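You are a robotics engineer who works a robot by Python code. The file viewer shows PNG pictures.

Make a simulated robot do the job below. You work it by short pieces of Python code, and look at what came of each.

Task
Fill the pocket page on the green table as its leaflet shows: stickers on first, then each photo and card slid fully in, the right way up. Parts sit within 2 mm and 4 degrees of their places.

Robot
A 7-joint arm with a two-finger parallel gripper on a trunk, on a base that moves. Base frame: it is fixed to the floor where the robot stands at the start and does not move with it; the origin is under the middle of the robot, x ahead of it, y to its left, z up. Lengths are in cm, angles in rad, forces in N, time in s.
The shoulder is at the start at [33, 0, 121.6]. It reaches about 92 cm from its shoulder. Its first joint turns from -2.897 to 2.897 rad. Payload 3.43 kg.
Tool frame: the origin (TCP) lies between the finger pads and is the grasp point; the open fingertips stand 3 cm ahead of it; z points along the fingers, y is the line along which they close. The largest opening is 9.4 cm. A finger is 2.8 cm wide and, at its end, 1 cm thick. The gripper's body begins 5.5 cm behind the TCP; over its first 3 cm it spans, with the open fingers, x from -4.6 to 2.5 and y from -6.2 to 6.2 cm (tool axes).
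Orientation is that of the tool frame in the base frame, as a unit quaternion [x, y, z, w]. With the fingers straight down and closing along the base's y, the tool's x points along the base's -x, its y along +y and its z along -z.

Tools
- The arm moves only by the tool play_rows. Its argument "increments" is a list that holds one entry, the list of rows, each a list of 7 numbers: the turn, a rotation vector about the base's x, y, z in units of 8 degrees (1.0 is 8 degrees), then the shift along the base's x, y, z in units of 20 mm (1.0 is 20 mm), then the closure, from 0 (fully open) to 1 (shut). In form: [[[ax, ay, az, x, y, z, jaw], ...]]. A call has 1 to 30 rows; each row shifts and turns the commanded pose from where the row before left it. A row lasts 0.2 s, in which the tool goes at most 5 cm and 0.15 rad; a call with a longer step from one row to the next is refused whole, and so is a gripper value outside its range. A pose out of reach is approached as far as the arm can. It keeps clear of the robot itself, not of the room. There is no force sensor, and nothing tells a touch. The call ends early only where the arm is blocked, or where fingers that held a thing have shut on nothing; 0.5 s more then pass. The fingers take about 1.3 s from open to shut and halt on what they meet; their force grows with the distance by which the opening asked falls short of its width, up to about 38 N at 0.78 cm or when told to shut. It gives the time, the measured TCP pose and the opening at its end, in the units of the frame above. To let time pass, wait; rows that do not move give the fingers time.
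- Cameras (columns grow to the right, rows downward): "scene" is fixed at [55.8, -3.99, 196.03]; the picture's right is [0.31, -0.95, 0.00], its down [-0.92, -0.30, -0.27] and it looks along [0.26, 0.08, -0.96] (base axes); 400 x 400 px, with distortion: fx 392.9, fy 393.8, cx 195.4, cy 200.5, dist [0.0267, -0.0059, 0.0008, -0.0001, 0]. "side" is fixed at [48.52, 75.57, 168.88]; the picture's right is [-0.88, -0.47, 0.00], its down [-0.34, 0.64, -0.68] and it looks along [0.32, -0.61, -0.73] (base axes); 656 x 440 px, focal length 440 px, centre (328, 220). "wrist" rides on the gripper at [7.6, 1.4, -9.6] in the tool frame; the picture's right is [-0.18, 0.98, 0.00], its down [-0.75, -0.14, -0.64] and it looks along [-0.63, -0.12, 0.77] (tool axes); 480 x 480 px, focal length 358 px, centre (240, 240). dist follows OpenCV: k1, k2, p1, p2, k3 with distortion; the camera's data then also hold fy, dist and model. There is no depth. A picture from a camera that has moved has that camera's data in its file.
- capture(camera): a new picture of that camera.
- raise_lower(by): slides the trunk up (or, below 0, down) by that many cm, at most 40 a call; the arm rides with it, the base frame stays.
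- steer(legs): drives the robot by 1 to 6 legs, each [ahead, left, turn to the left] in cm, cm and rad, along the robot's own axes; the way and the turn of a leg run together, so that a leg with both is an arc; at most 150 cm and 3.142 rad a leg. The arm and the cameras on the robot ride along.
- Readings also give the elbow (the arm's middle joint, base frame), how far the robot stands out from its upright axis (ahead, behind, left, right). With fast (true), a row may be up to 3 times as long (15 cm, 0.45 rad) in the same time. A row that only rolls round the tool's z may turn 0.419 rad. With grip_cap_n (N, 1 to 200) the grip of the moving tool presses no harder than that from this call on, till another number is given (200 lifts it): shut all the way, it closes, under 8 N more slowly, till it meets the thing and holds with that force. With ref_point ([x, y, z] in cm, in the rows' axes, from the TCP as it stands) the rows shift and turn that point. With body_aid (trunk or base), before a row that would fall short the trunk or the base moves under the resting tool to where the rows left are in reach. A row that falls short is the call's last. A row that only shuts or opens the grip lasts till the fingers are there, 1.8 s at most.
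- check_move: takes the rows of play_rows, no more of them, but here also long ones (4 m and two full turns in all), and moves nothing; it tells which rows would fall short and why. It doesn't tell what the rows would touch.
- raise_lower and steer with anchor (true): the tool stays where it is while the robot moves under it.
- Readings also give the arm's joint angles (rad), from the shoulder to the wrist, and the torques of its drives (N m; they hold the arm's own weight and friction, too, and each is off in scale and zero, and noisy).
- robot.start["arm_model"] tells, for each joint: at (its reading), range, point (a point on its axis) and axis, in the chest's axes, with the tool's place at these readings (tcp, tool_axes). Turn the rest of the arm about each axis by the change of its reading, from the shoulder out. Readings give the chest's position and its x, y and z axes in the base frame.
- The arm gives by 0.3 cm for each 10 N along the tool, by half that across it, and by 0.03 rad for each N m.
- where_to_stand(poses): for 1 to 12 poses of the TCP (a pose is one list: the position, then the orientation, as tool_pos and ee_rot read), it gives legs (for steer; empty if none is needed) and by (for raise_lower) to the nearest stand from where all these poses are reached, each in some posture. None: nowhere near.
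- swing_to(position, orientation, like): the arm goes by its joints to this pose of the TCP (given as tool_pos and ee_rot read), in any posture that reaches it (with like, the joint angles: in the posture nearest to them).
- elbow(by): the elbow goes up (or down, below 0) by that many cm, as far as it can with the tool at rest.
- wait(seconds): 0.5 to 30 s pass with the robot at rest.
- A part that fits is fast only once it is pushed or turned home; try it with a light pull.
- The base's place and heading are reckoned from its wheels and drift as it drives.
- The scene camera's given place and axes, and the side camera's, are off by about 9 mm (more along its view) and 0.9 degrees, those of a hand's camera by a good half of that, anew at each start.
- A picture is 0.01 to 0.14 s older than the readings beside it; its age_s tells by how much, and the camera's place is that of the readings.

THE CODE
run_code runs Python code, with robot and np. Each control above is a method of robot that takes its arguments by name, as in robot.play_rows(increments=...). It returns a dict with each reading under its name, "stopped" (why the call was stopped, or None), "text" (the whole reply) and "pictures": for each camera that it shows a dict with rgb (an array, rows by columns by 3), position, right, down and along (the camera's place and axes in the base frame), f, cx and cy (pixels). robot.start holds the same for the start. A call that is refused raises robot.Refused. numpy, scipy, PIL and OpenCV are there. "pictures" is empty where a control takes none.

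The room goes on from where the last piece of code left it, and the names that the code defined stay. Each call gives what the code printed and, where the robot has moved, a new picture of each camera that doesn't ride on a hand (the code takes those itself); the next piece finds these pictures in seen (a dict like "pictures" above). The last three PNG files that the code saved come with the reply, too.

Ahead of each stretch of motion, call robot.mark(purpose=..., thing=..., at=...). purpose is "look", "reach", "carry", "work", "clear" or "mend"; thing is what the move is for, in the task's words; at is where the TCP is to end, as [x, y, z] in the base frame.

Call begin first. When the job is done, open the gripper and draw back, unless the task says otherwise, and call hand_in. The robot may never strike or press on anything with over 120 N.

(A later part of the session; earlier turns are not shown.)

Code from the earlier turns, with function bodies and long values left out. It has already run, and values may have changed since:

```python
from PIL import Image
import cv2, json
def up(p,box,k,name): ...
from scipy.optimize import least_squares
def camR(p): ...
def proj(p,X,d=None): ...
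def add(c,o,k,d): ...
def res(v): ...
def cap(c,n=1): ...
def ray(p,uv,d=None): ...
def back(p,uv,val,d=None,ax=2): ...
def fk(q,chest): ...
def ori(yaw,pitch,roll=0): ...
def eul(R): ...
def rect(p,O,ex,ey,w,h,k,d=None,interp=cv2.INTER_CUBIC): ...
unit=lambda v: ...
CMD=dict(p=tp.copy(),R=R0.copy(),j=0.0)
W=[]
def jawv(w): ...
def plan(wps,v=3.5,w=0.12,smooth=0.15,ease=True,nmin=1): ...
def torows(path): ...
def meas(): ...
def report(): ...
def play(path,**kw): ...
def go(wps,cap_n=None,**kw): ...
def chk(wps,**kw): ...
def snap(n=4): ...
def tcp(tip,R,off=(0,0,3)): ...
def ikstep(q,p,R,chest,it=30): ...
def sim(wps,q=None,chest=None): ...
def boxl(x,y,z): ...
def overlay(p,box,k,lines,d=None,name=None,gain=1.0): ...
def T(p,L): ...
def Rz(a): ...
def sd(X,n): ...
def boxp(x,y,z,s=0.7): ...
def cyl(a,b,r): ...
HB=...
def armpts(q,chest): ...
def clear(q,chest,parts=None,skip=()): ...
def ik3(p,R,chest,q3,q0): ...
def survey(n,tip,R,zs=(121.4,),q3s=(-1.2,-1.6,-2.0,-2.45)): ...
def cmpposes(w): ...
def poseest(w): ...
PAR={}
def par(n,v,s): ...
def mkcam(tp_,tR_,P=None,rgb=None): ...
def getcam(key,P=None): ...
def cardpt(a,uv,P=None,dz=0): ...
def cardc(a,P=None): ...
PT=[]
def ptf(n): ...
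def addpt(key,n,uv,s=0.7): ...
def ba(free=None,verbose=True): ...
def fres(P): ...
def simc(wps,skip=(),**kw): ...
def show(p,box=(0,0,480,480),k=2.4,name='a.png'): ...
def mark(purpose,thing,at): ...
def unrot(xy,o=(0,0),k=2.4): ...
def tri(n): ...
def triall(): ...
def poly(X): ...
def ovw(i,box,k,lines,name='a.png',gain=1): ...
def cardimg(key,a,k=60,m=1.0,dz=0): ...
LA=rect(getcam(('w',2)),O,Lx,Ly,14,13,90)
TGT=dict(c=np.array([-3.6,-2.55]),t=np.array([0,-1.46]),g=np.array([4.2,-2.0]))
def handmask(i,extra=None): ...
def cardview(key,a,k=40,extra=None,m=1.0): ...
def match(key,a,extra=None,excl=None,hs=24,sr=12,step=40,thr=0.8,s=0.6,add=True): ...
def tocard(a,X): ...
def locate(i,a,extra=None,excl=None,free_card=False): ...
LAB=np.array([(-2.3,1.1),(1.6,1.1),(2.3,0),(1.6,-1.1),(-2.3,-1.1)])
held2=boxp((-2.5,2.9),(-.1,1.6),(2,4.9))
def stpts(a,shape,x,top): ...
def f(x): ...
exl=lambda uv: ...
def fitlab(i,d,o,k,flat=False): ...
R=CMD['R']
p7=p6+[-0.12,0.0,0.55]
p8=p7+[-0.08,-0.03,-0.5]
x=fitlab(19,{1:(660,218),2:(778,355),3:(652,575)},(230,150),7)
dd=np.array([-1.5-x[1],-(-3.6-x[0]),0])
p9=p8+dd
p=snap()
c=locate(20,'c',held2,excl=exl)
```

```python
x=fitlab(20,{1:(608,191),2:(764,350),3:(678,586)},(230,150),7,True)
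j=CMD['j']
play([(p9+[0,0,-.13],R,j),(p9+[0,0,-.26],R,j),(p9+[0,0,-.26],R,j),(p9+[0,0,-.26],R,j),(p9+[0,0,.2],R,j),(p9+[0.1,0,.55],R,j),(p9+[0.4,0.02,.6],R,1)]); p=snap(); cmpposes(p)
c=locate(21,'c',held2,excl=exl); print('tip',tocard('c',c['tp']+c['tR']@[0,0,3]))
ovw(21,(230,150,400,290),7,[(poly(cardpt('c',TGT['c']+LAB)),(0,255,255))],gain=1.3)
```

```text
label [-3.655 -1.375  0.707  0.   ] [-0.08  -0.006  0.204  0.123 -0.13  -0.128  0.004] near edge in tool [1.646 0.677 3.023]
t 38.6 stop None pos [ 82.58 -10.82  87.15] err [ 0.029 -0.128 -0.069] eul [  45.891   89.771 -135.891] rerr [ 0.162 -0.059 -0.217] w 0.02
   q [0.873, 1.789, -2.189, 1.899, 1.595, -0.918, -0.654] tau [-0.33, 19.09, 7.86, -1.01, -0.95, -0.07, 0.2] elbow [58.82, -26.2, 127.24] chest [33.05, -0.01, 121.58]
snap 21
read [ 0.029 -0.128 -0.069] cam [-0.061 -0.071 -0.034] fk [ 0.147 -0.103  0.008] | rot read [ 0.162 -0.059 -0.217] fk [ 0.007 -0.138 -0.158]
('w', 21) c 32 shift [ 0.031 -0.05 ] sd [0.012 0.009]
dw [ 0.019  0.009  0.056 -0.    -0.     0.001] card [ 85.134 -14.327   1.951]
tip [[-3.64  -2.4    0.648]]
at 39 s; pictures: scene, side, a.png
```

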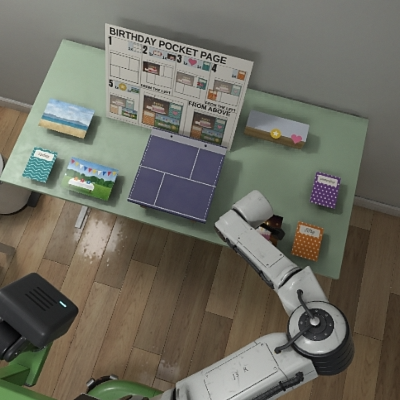

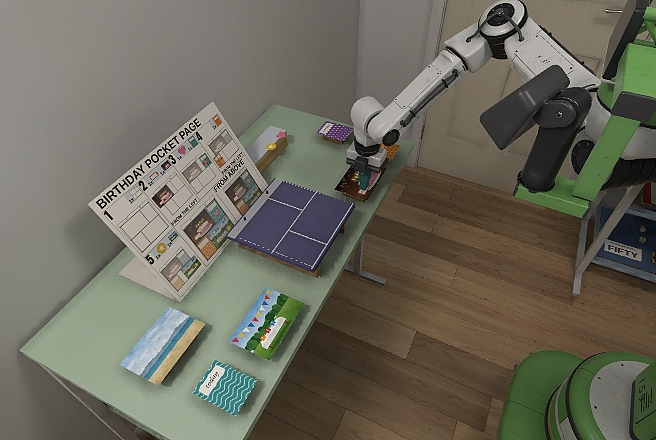

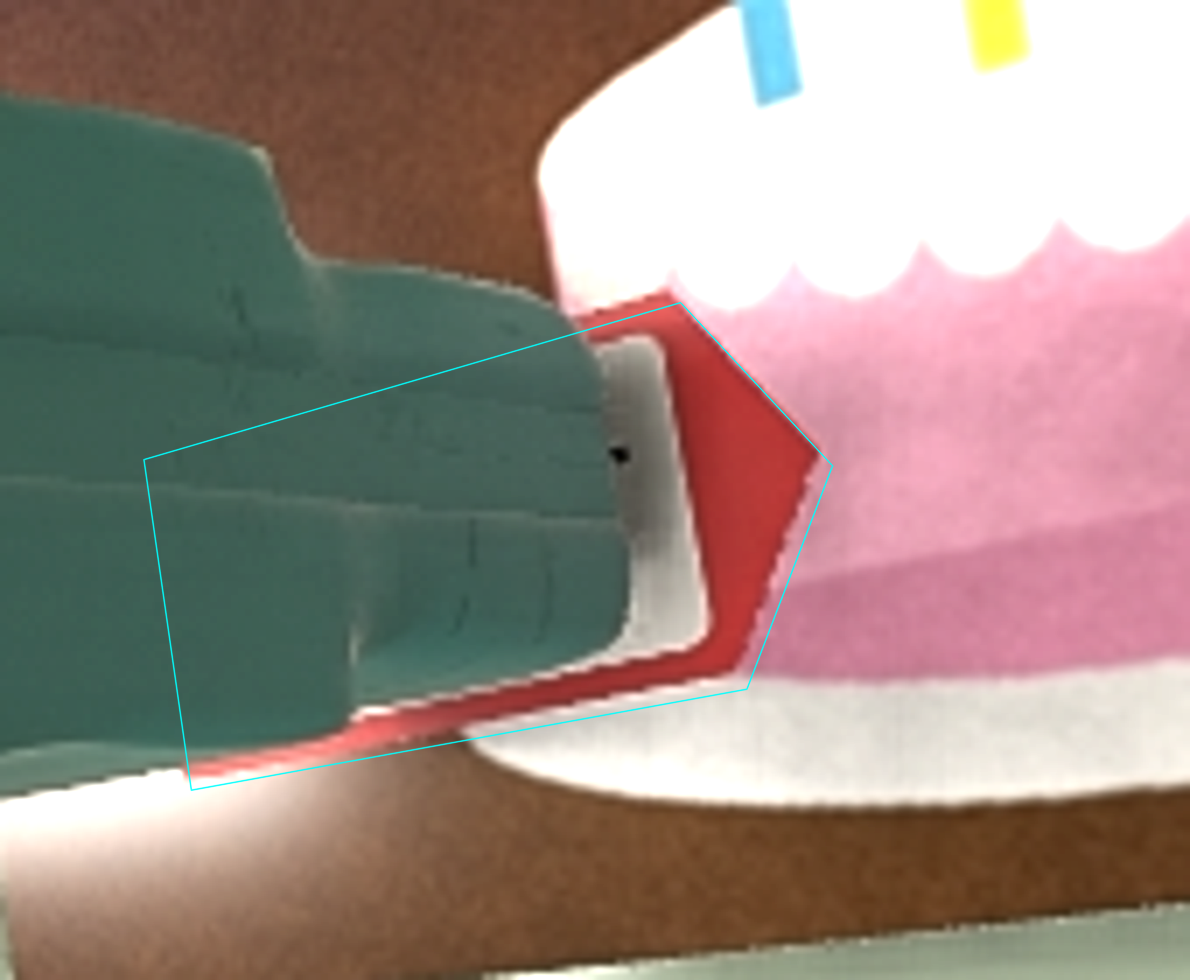

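```python
def armpts(q,chest):
    x,R,pts,axs=fk(q,chest); w=pts[5]; a=axs[5]
    d={k:x+v@R.T for k,v in HB.items()}
    d.update(wrist=cyl(w-3.5*a,w+4.0*a,4.0),capp=cyl(w-9.7*a,w-3.5*a,3.7),fore=cyl(w-6.2*a,pts[4]-2*a,4.3),elbow=cyl(pts[3]-7*axs[3],pts[3]+7*axs[3],7))
    return d
pa=CMD['p'].copy(); pb=pa+[-0.07,0.08,-0.95]
mark('work','label sticker',pb)
play([(pa+[-.07,.08,-.35],R,1),(pa+[-.07,.08,-.7],R,1),(pb,R,1),(pb,R,1),(pb,R,1),(pb,R,1)]); p=snap(2); cmpposes(p)
R1=ori(2.1,42,180); R2=ori(2.1,24,180)
wa=[(pb+[0,0,2.5],R,1),(tcp((90,-13,91),ori(2,72,180)),ori(2,72,180),jawv(1.6)),(tcp((108.5,-18.7,91.8),R1),R1,jawv(1.6))]
wb=[(tcp((111,-18.7,87.3),R2),R2,jawv(1.6)),(tcp((114.2,-18.7,86.1),R2),R2,jawv(1.6))]
simc(wa+wb); t=chk(wa+wb); print(t)
if t=='every row is in reach':
    mark('reach','heart sticker',wb[-1][0])
    play([(pb+[0,0,.6],R,1),(pb+[0,0,1.6],R,1)]+plan(wa,w=0.1)[1:]); p=snap(); cmpposes(p); show(p)
```

```text
t 39.9 stop None pos [ 82.46 -10.66  86.63] err [-0.021 -0.048  0.361] eul [  45.891   89.885 -135.891] rerr [ 0.079  0.02  -0.217] w 0.02
   q [0.869, 1.775, -2.196, 1.897, 1.58, -0.915, -0.646] tau [-0.16, 16.52, 5.63, -1.74, -0.65, 0.41, 0.03] elbow [58.96, -26.1, 126.78] chest [33.01, 0.0, 121.59]
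snap 22
read [-0.021 -0.048  0.361] cam [-0.214 -0.064  0.313] fk [0.083 0.054 0.275] | rot read [ 0.079  0.02  -0.217] fk [ 0.075 -0.035 -0.041]
rows 15 qend [ 0.71  1.06 -1.6   0.8   0.08 -0.12 -0.4 ] margin 0.32 [(1.9, ('capp', 'cake')), (2.7, ('fore', 'cake')), (4.8, ('cam', 'purple')), (5.4, ('body', 'table')), (5.5, ('capp', 'table'))]
every row is in reach
t 43.0 stop None pos [106.3  -18.64  93.65] err [ 0.028  0.142 -0.157] eul [   2.117   41.983 -179.925] rerr [ 0.057 -0.015 -0.034] w 1.54
   q [0.874, 1.518, -2.042, 1.344, 0.812, -0.438, -0.504] tau [-0.06, 22.31, 9.19, -1.21, -1.07, 0.35, 0.09] elbow [59.36, -26.36, 118.0] chest [33.05, -0.01, 121.55]
snap 23
read [ 0.028  0.142 -0.157] cam [-0.049  0.093 -0.281] fk [ 0.116  0.174 -0.106] | rot read [ 0.057 -0.015 -0.034] fk [0.154 0.057 0.058]
at 43 s; pictures: scene, side, a.png
```

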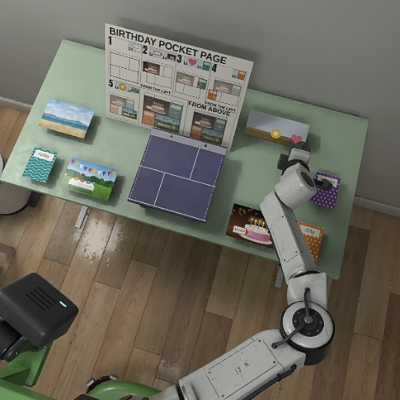

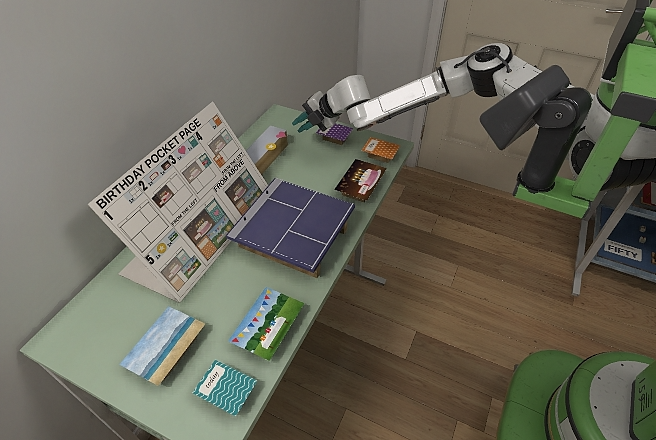

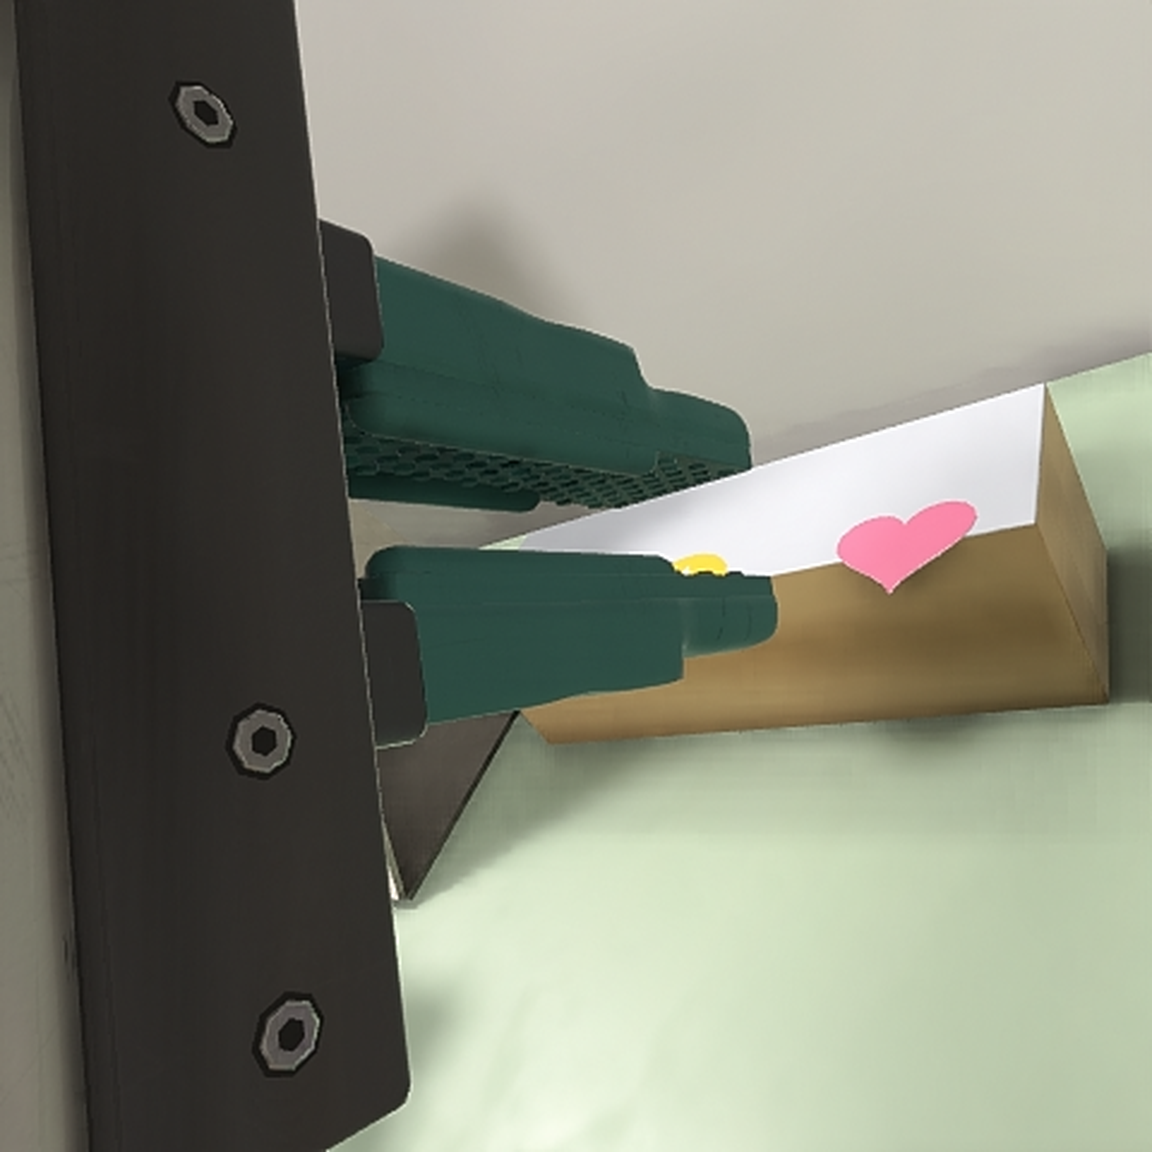

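```python
c=getcam(('w',23)); print(back(c,[unrot((1036,523)),unrot((1045,383))],86.05),back(c,[unrot((1107,702)),unrot((551,743))],80.05),PAR['pt_lbot'],PAR['pt_lBL'])
ex=Rz(2.0)@[0,-1,0]; ey=Rz(2.0)@[-1,0,0]; Oh=np.array([114.8,-18.7,86.09])-3*ex-3*ey
hi=rect(c,Oh,ex,ey,6,6,100)
def outline(im,score,thr):
    m=(score>thr).astype(np.uint8); cs,_=cv2.findContours(m,cv2.RETR_EXTERNAL,cv2.CHAIN_APPROX_NONE); return max(cs,key=cv2.contourArea)[:,0]+.5
f=hi.astype(float); co=outline(hi,f[...,0]+f[...,2]-2*f[...,1],85)
print(co.min(0),co.max(0))
t=np.linspace(0,2*np.pi,200,endpoint=False); HEART=np.c_[16*np.sin(t)**3,13*np.cos(t)-5*np.cos(2*t)-2*np.cos(3*t)-np.cos(4*t)]
HEART-=(HEART.min(0)+HEART.max(0))/2; HEART*=3.4/32; print(np.ptp(HEART,axis=0))
from scipy.spatial import cKDTree
def dens(Pn,n=6): return np.concatenate([Pn+(np.roll(Pn,-1,0)-Pn)*s for s in np.arange(n)/n])
def fit2d(pts,shape,x0,fs=True):
    D=dens(shape)
    def f(x): return cKDTree((D*(x[3:5] if fs else 1))@Rz(x[2])[:2,:2].T+x[:2]).query(pts)[0]
    s=least_squares(f,x0,loss='soft_l1',f_scale=.03); return s.x,np.sqrt(np.mean(s.fun**2))
print('real',fit2d((co-300)/100*[1,-1],HEART,[0,0,0,1,1]))
f=LA.astype(float); sub=f[380:540,850:1030]; cl=outline(sub,sub[...,0]-sub[...,1],25)+[850,380]; print(cl.min(0),cl.max(0))
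print('leaf',fit2d((cl-[936,460])/40.4*[1,-1],HEART,[0,0,0,1,1]))
im=hi.copy(); cv2.polylines(im,[co.astype(np.int32)],True,(0,0,255)); Image.fromarray(np.hstack([im,cv2.resize(LA[339:581,815:1057],(600,600))])).save('a.png')
```

```text
[[114.686 -21.915  86.05 ]
 [120.586 -21.709  86.05 ]] [[114.914 -21.831  80.05 ]
 [114.347  -3.076  80.05 ]] [114.411  -2.892  80.105] [114.298  -2.952  86.07 ]
[160.5 174.5] [492.5 466.5]
[3.4   3.073]
real (array([ 0.249, -0.257, -0.433,  0.973,  0.983]), np.float64(0.011029318563251778))
[869.5 401.5] [1003.5  517.5]
leaf (array([ 0.033, -0.098,  0.548,  0.984,  1.005]), np.float64(0.01703101267024305))
at 43 s; pictures: a.png
```

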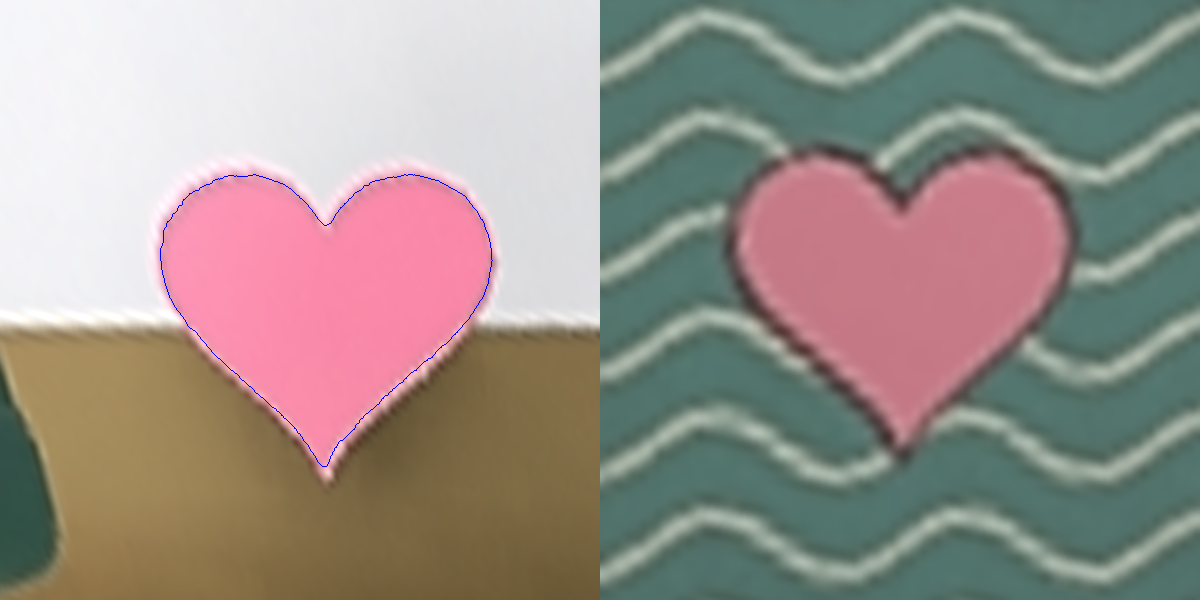

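```python
TGT['t']=np.array([0,-1.5])
R2=ori(1.8,24,180)
wps=[(tcp((111,-18.9,87.3),R2),R2,jawv(1.6)),(tcp((112.7,-18.9,86.3),R2),R2,jawv(1.6))]
go(wps,v=2,w=0.07); p=snap(); cmpposes(p)
c=getcam(('w',24))
HX=lambda x,y,z,a=1.8:np.c_[HEART[:,1],-HEART[:,0],0*t]@Rz(a).T+[x,y,z]
t=np.zeros(len(HEART))
ovw(24,(240,140,460,340),5.5,[(poly(HX(114.8,-18.9,86.05)),(0,0,255))])
```

```text
t 45.1 stop None pos [109.94 -18.95  87.46] err [-0.021  0.036 -0.06 ] eul [   1.892   24.3   -179.651] rerr [ 0.308  0.31  -0.051] w 1.54
   q [0.789, 1.044, -1.607, 0.923, 0.105, -0.19, -0.45] tau [-1.12, 21.56, 7.09, 2.49, -0.7, 0.51, 0.01] elbow [57.9, -20.13, 102.78] chest [33.04, -0.01, 121.55]
snap 24
read [-0.021  0.036 -0.06 ] cam [-0.042 -0.188 -0.063] fk [ 0.07  -0.009 -0.031] | rot read [ 0.308  0.31  -0.051] fk [0.219 0.282 0.066]
at 45 s; pictures: scene, side, a.png
```

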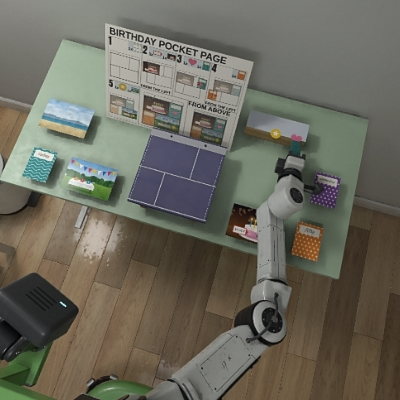

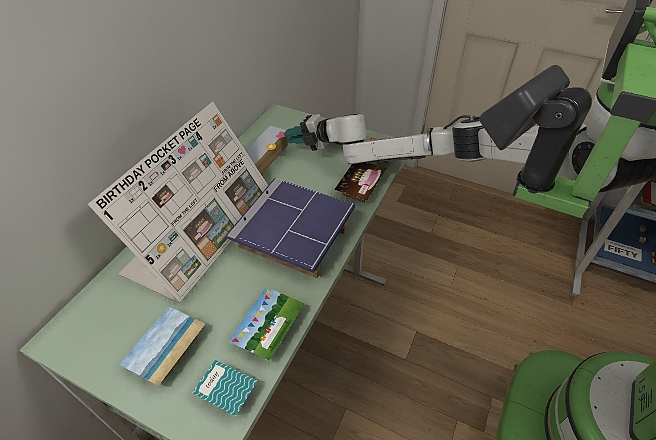

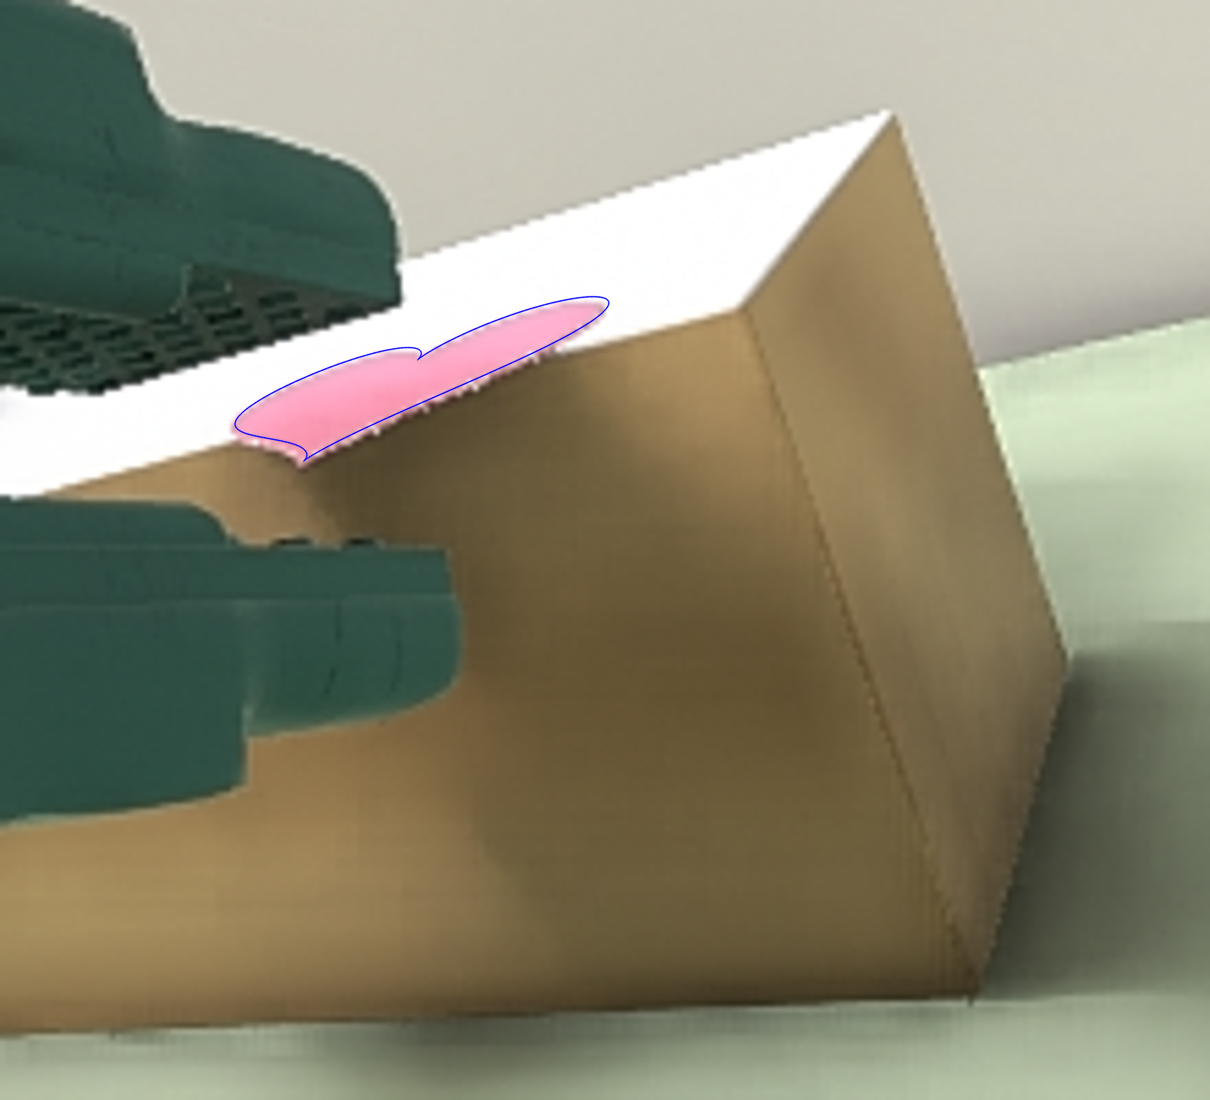

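```python
print(back(c,unrot((742,310),(240,140),5.5),86.0),back(c,unrot((975,997),(240,140),5.5),80.0),c['tp']-CMD['p'])
g=tcp((114.05,-18.9,86.05),R2); g2=tcp((114.25,-18.9,86.85),R2)
play(plan([(g,R2,jawv(1.6))],v=0.6)+[(g,R2,jawv(0.45))]); p=snap(2)
mark('work','heart sticker',g2)
play([(g+(g2-g)*.35,R2,jawv(0.45)),(g+(g2-g)*.7,R2,1.0),(g2,R2,1.0),(g2,R2,1.0)]); p=snap(); cmpposes(p)
show(W[25],(240,160,400,280),7,'a.png'); show(W[26],(240,160,400,280),7,'b.png')
```

```text
[[114.658 -21.918  86.   ]] [[115.035 -21.776  80.   ]] [-0.011 -0.039 -0.049]
t 46.9 stop None pos [111.26 -18.99  87.09] err [-0.051 -0.004 -0.18 ] eul [   1.892   24.3   -179.651] rerr [ 0.308  0.31  -0.051] w 0.5
   q [0.719, 1.054, -1.588, 0.812, 0.131, -0.138, -0.457] tau [-0.62, 22.94, 6.42, 2.01, -0.6, 0.51, 0.11] elbow [59.73, -18.45, 103.36] chest [33.05, 0.0, 121.55]
snap 25
t 48.5 stop None pos [111.47 -19.06  87.98] err [-0.041 -0.074 -0.09 ] eul [   2.014   24.188 -179.627] rerr [0.334 0.199 0.062] w 0.0
   q [0.723, 1.072, -1.602, 0.822, 0.148, -0.145, -0.45] tau [-0.68, 21.06, 5.95, 1.59, -0.55, 0.36, 0.02] elbow [60.02, -18.86, 104.02] chest [33.04, 0.0, 121.56]
snap 26
read [-0.041 -0.074 -0.09 ] cam [-0.102 -0.129 -0.101] fk [ 0.146 -0.108  0.019] | rot read [0.334 0.199 0.062] fk [ 0.366  0.094 -0.052]
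at 49 s; pictures: scene, side, a.png, b.png
```

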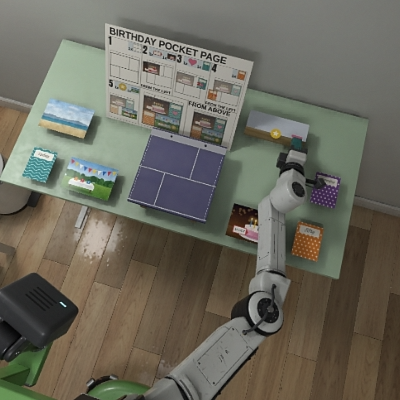

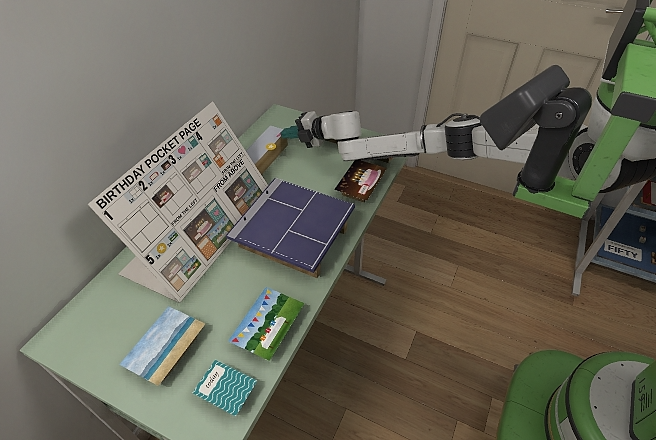

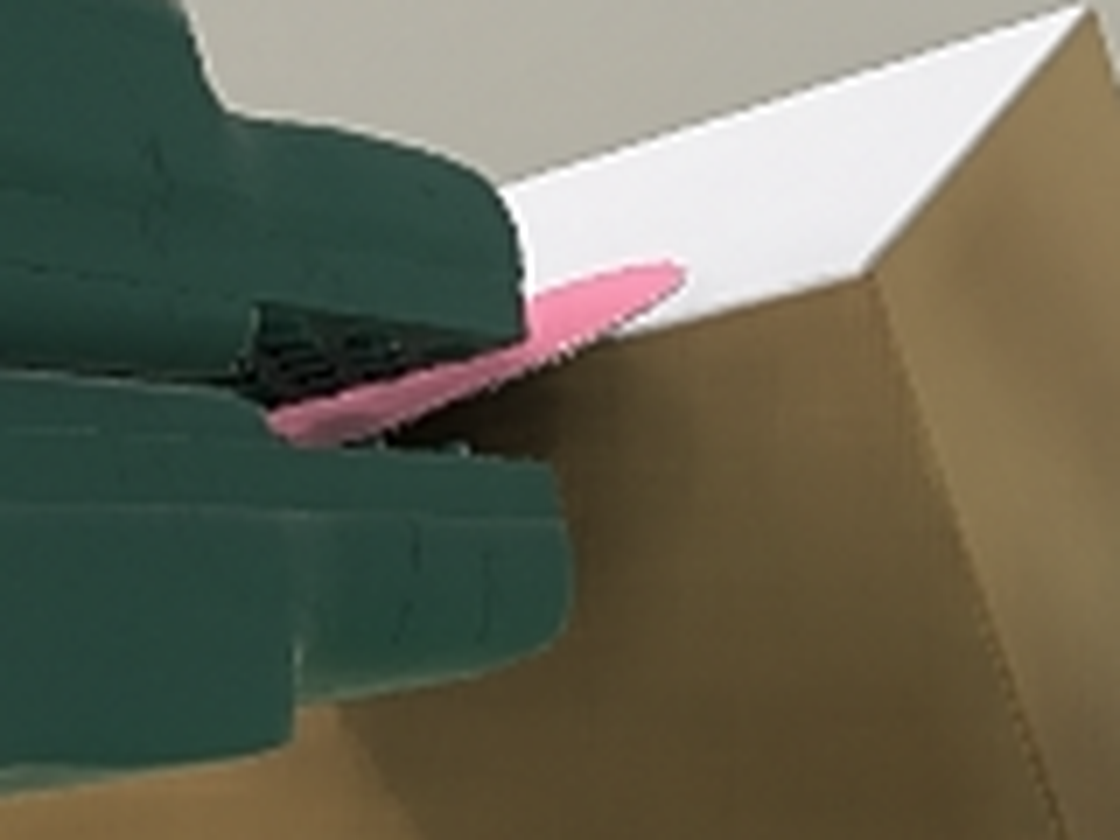

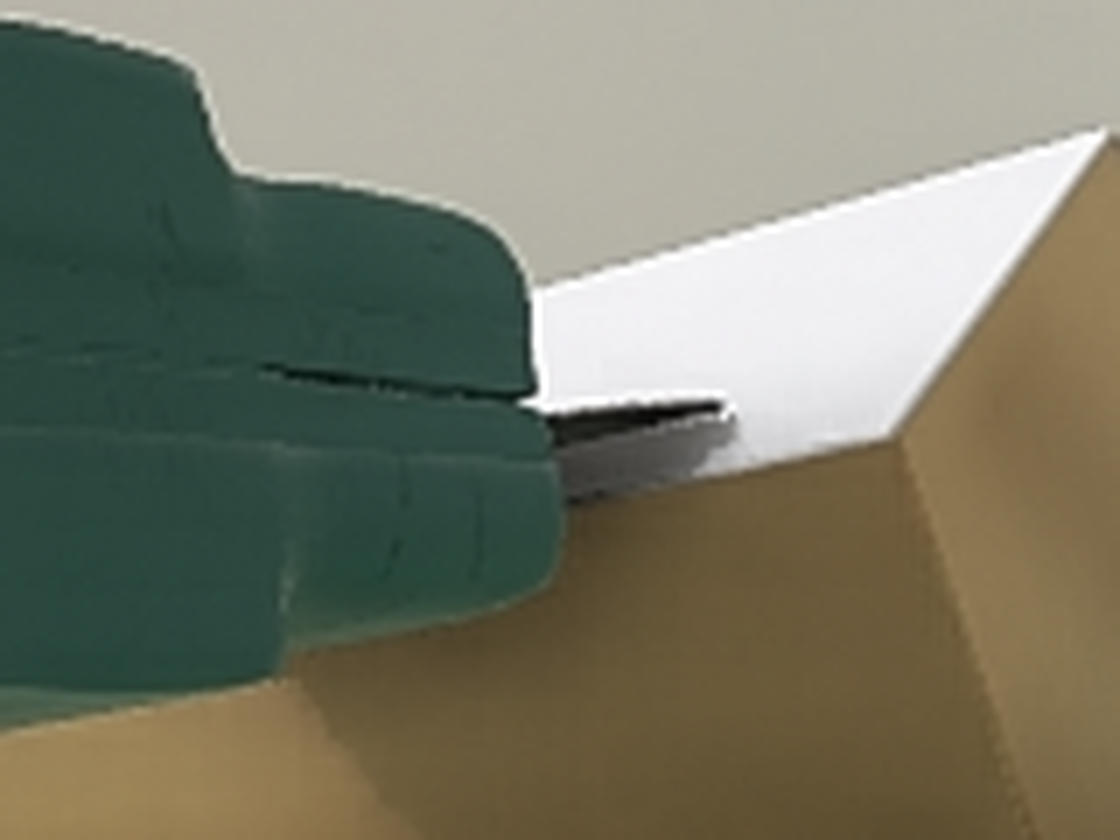

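```python
R3=ori(1.9,30,180)
Rp=ori(PAR['card_t'][2],60,180); E=cardpt('t',TGT['t']+[0,1.535])[0]
mark('carry','heart sticker',tcp(E,Rp,(0,0,5.3)))
go([(tcp((114.3,-18.9,88.3),R2),R2,1),(tcp((111.5,-16.5,91),R3),R3,1)],v=1.5,w=0.05,cap_n=14); p=snap(); cmpposes(p)
HT=lambda x,z,a=0,y=0:np.c_[HEART@Rz(a)[:2,:2].T+[x,z],np.full(len(HEART),y)][:,[0,2,1]]
ct=mkcam(np.zeros(3),np.eye(3),rgb=p['rgb']); ovw(ct,(280,190,370,250),12,[(poly(HT(-.05,3.78)),(0,0,255))])
c=getcam(('w',27)); X=c['tp']+HT(-.05,3.78)@c['tR'].T
L=[(poly(X),(0,0,255)),(T(c,boxl((-1.4,1.4),(-1.05,1.05),(3,0.2))),(255,255,0))]
def around(cam,X,r): u=proj(cam,X)[0].round().astype(int); return (u[0]-r,u[1]-r,u[0]+r,u[1]+r)
for cn,nm in (('side','b.png'),('scene','c.png')):
    cc=getcam((cn,27)); b=around(cc,X.mean(0),20); Image.fromarray(np.hstack([overlay(cc,b,15,L,gain=1.3),overlay(cc,b,15,[],gain=1.3)])).save(nm)
```

```text
t 50.8 stop None pos [108.96 -16.52  92.45] err [ 0.057  0.066 -0.05 ] eul [   2.181   29.72  -179.599] rerr [ 0.357 -0.268  0.081] w 0.0
   q [0.859, 1.264, -1.843, 1.197, 0.312, -0.382, -0.346] tau [0.18, 22.86, 8.78, 1.06, -0.81, 0.24, 0.04] elbow [58.46, -23.99, 110.05] chest [33.05, 0.0, 121.54]
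snap 27
read [ 0.057  0.066 -0.05 ] cam [-0.121 -0.075 -0.297] fk [ 0.113 -0.088 -0.095] | rot read [ 0.357 -0.268  0.081] fk [ 0.169 -0.31  -0.064]
at 51 s; pictures: scene, side, a.png, b.png, c.png
```

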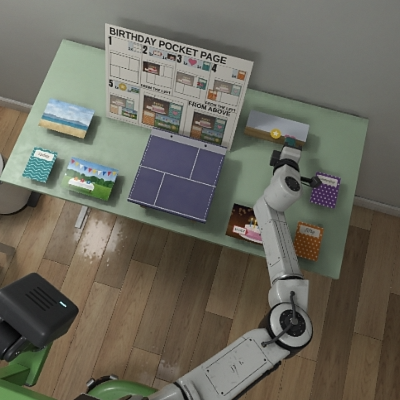

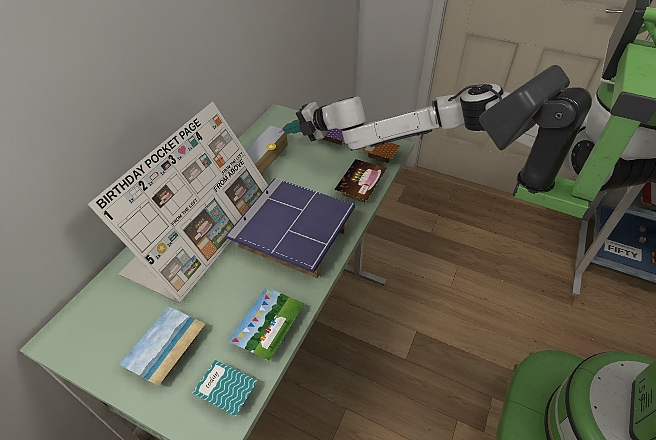

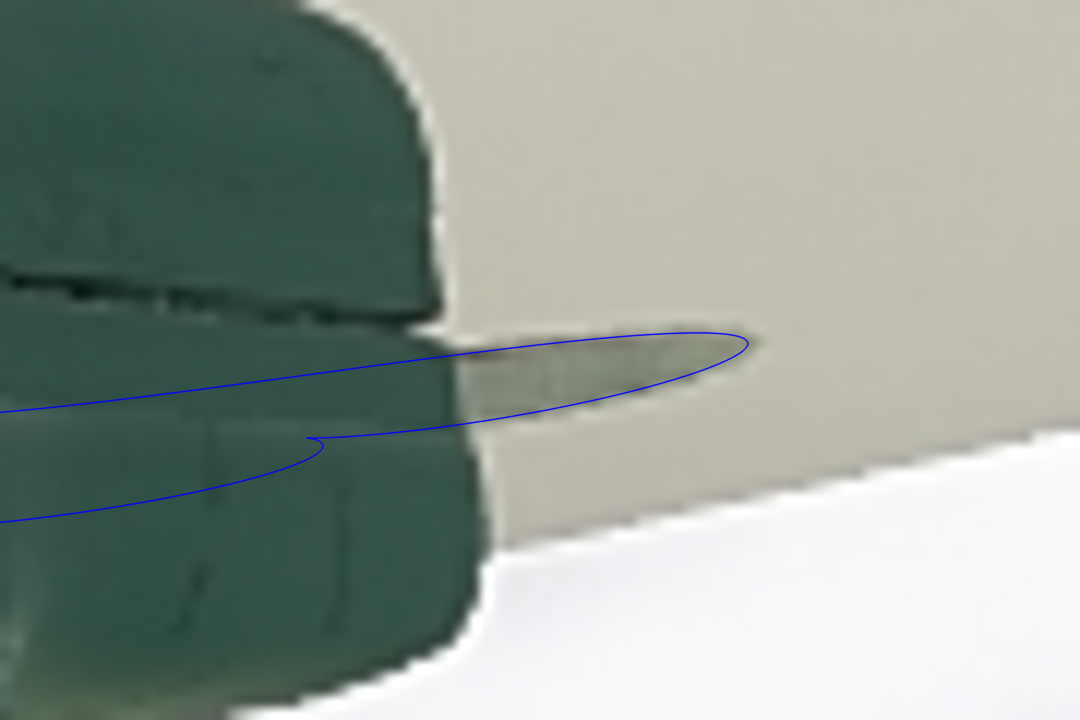

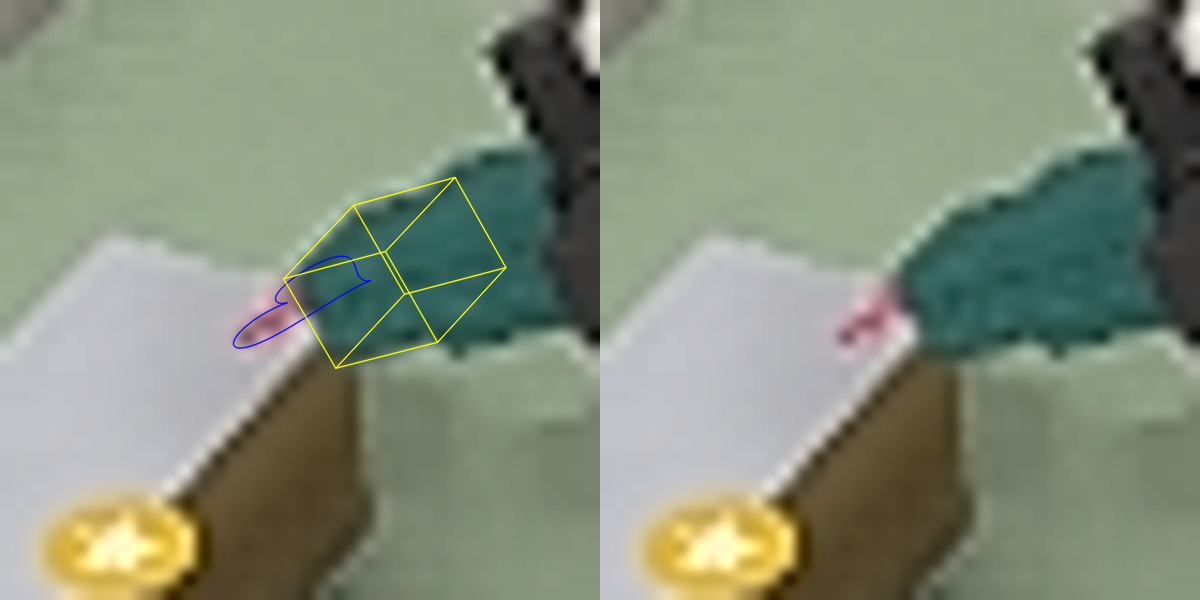

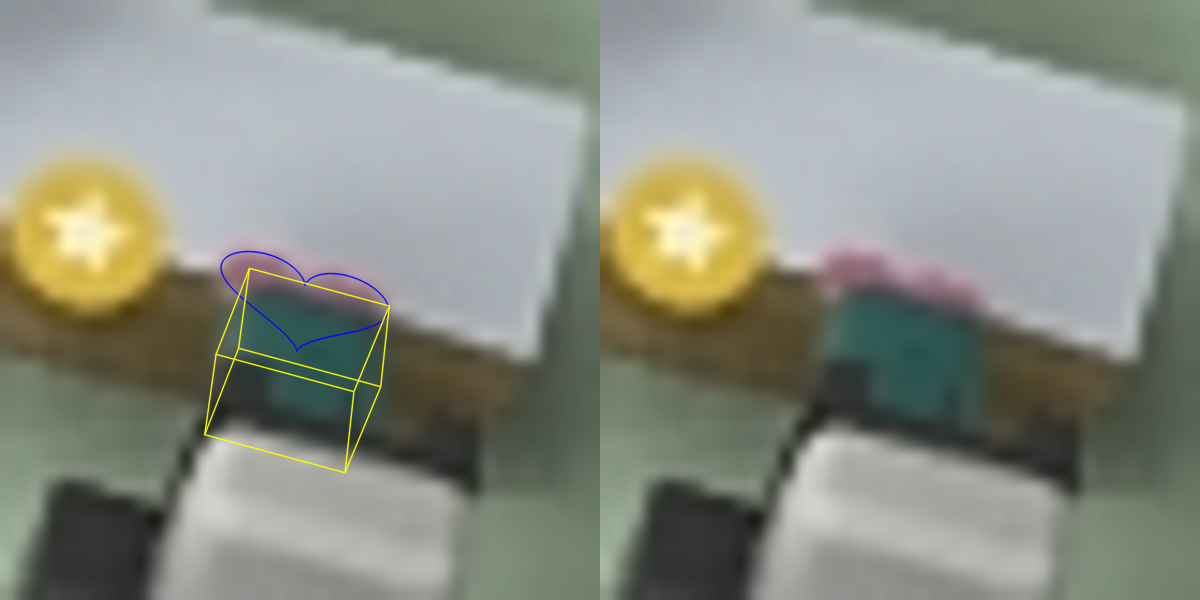

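```python
offH=np.array([-0.02,0,5.33])
Rm=ori(2,58,180)
wa=[(tcp((102,-3,94.5),ori(2,46,180)),ori(2,46,180),1),(tcp((92,19.5,95),Rm),Rm,1)]
wb=[(tcp(E+[1,-5,7],Rp,offH),Rp,1),(tcp(E+[0,0,3],Rp,offH),Rp,1)]
N=cardpt('t',(0,-3.035),dz=.4)[0]
wc=[(tcp(N,ori(2.1,th,180),(0,.65,3)),ori(2.1,th,180),1) for th in (75,78,80,82,84)]
simc(wa+wb); sim(wa+wb+wc)
for k in range(1,6): print(chk(wa+wb+wc[:k]))
go(wa); p=snap(); cmpposes(p); show(p)
```

```text
rows 25 qend [-0.47  1.41 -1.8   1.16  0.98 -1.36  0.18] margin 0.56 [(8.8, ('body', 'page')), (9.7, ('capp', 'cake')), (9.8, ('box', 'page')), (10.6, ('fore', 'cake')), (10.9, ('body', 'teal'))]
[99.917 -3.073 96.658] [  2.  46. 180.] q [ 0.85  1.51 -1.92  1.77  0.65 -0.89 -0.25] elb [ 60.2 -25.3 118.1] wr [ 85.7  -3.6 111.4] a6 [ 0.71 -0.22  0.67] 
[90.411 19.445 97.544] [  2.  58. 180.] q [ 0.45  1.54 -1.83  1.93  0.88 -1.31  0.03] elb [ 68.  -12.9 119.6] wr [ 79.6  19.1 114.9] a6 [0.85 0.06 0.53] 
[81.324 48.552 95.207] [  2.  60. 180.] q [-0.3   1.47 -1.78  1.42  0.98 -1.44  0.22] elb [ 67.2  14.3 117.2] wr [ 71.1  48.2 113. ] a6 [0.84 0.25 0.49] 
[80.324 53.552 91.207] [  2.  60. 180.] q [-0.47  1.41 -1.8   1.16  0.98 -1.36  0.19] elb [ 63.9  19.9 114.9] wr [ 70.1  53.2 109. ] a6 [0.84 0.22 0.49] 
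[79.771 53.552 87.057] [  2.  75. 180.] q [-0.54  1.36 -1.7   0.92  1.21 -1.31 -0.05] elb [ 62.   21.9 113.2] wr [ 74.5  53.4 106.9] a6 [ 0.97 -0.01  0.26] 
[79.931 53.558 87.061] [  2.  78. 180.] q [-0.57  1.36 -1.68  0.85  1.26 -1.32 -0.12] elb [ 61.5  22.6 113.3] wr [ 75.7  53.4 107.1] a6 [ 0.98 -0.08  0.21] 
[80.038 53.562 87.059] [  2.  80. 180.] q [-0.59  1.36 -1.66  0.79  1.3  -1.33 -0.17] elb [ 61.   23.3 113.4] wr [ 76.5  53.4 107.2] a6 [ 0.98 -0.13  0.17] 
[80.145 53.566 87.053] [  2.  82. 180.] q [-0.62  1.36 -1.64  0.71  1.34 -1.33 -0.23] elb [ 60.3  24.1 113.5] wr [ 77.3  53.5 107.4] a6 [ 0.97 -0.19  0.14] 
[80.252 53.569 87.043] [  2.  84. 180.] q [-0.67  1.36 -1.62  0.6   1.39 -1.34 -0.3 ] elb [ 59.2  25.4 113.6] wr [ 78.1  53.5 107.4] a6 [ 0.96 -0.26  0.1 ] 
every row is in reach
every row is in reach
every row is in reach
every row is in reach
every row is in reach
t 54.3 stop None pos [90.45 19.66 97.37] err [ 0.039  0.215 -0.174] eul [   2.102   57.996 -179.752] rerr [ 0.132  0.    -0.109] w 0.0
   q [0.447, 1.543, -1.834, 1.925, 0.873, -1.312, 0.038] tau [0.19, 18.63, 9.84, 0.08, -1.52, 0.03, 0.09] elbow [68.03, -12.83, 119.32] chest [32.94, 0.07, 121.5]
snap 28
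read [ 0.039  0.215 -0.174] cam [-0.161  0.085 -0.206] fk [0.065 0.142 0.   ] | rot read [ 0.132  0.    -0.109] fk [ 0.125 -0.093 -0.1  ]
at 54 s; pictures: scene, side, a.png
```

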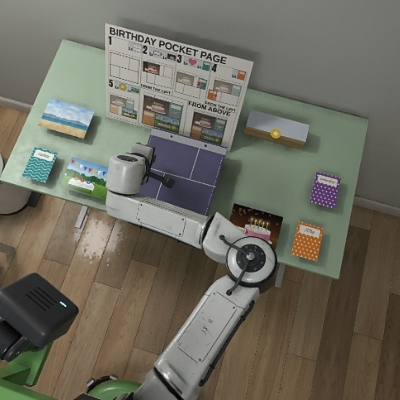

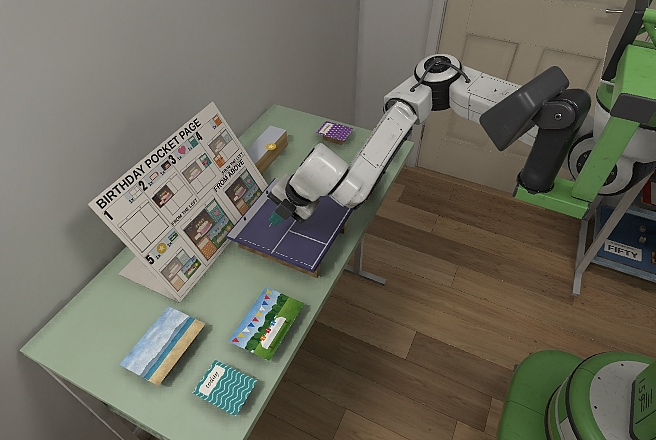

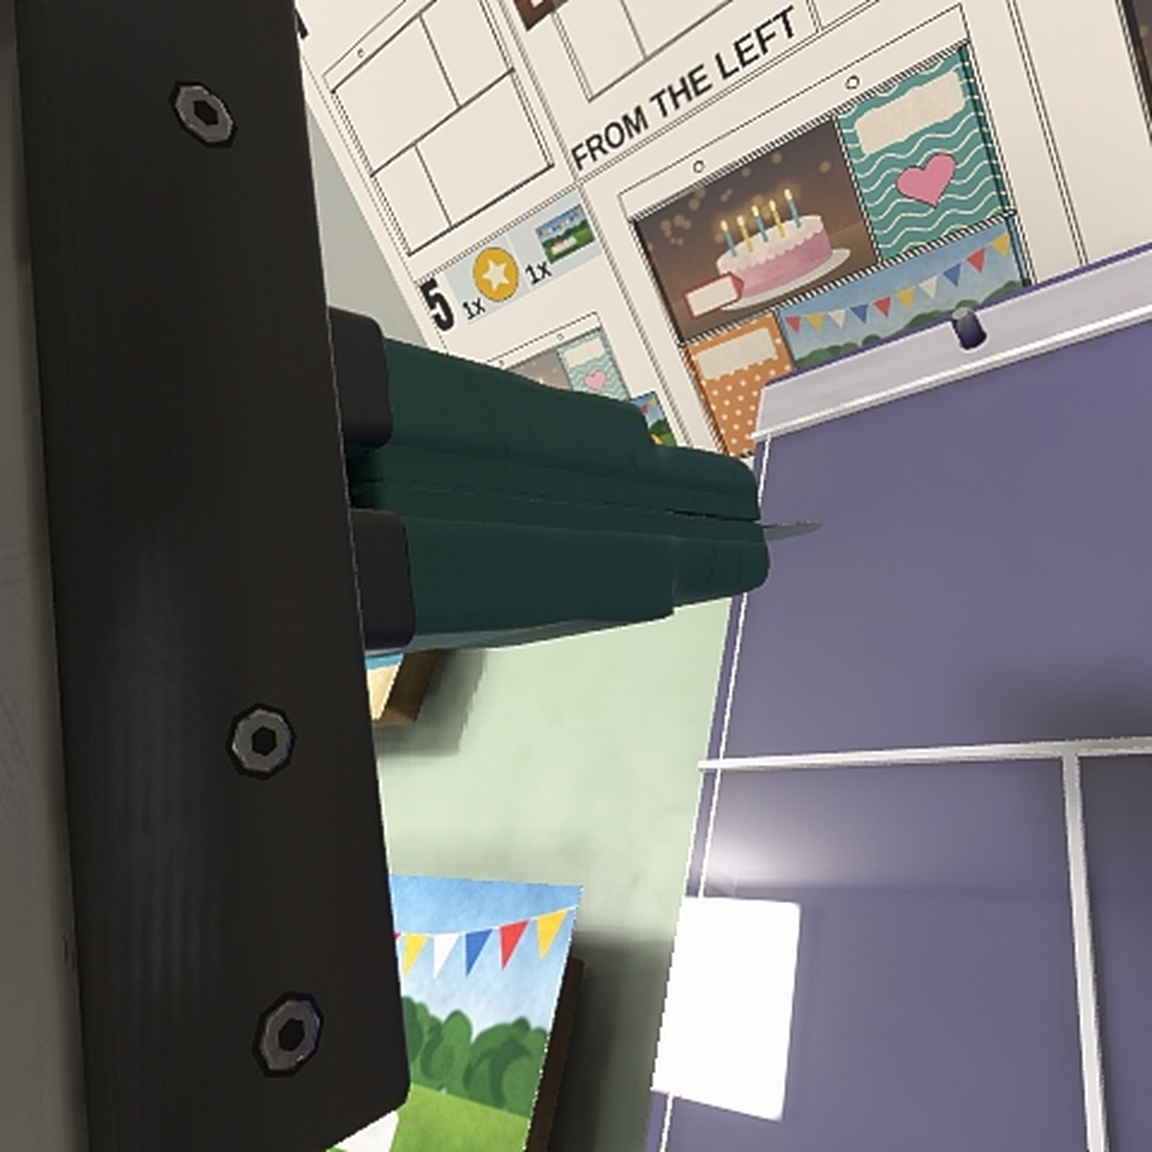

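```python
go(wb); p=snap(); cmpposes(p)
ovw(29,(0,0,480,480),2.4,[(poly(cardc('t')),(255,0,0))])
Image.fromarray(cardview(('w',29),'t',80)[0]).save('b.png')
c=getcam(('w',29)); X=c['tp']+HT(-.02,3.8)@c['tR'].T; L=[(poly(X),(0,0,255)),(T(c,boxl((-1.4,1.4),(-1.05,1.05),(3,0.2))),(255,255,0))]
cc=getcam(('side',29)); b=around(cc,X.mean(0),25); Image.fromarray(np.hstack([overlay(cc,b,12,L,gain=1.1),overlay(cc,b,12,[],gain=1.1)])).save('c.png')
```

```text
t 57.2 stop None pos [80.53 53.45 91.13] err [ 0.206 -0.102 -0.077] eul [   2.295   59.822 -179.804] rerr [ 0.105 -0.174 -0.013] w 0.0
   q [-0.469, 1.412, -1.805, 1.164, 0.976, -1.358, 0.185] tau [0.06, 23.51, 7.97, -0.2, -1.55, -0.03, 0.11] elbow [64.04, 20.14, 114.87] chest [33.0, -0.02, 121.5]
snap 29
read [ 0.206 -0.102 -0.077] cam [ 0.165 -0.171  0.001] fk [ 0.284 -0.218 -0.047] | rot read [ 0.105 -0.174 -0.013] fk [-0.007 -0.1   -0.009]
at 57 s; pictures: scene, side, a.png, b.png, c.png
```

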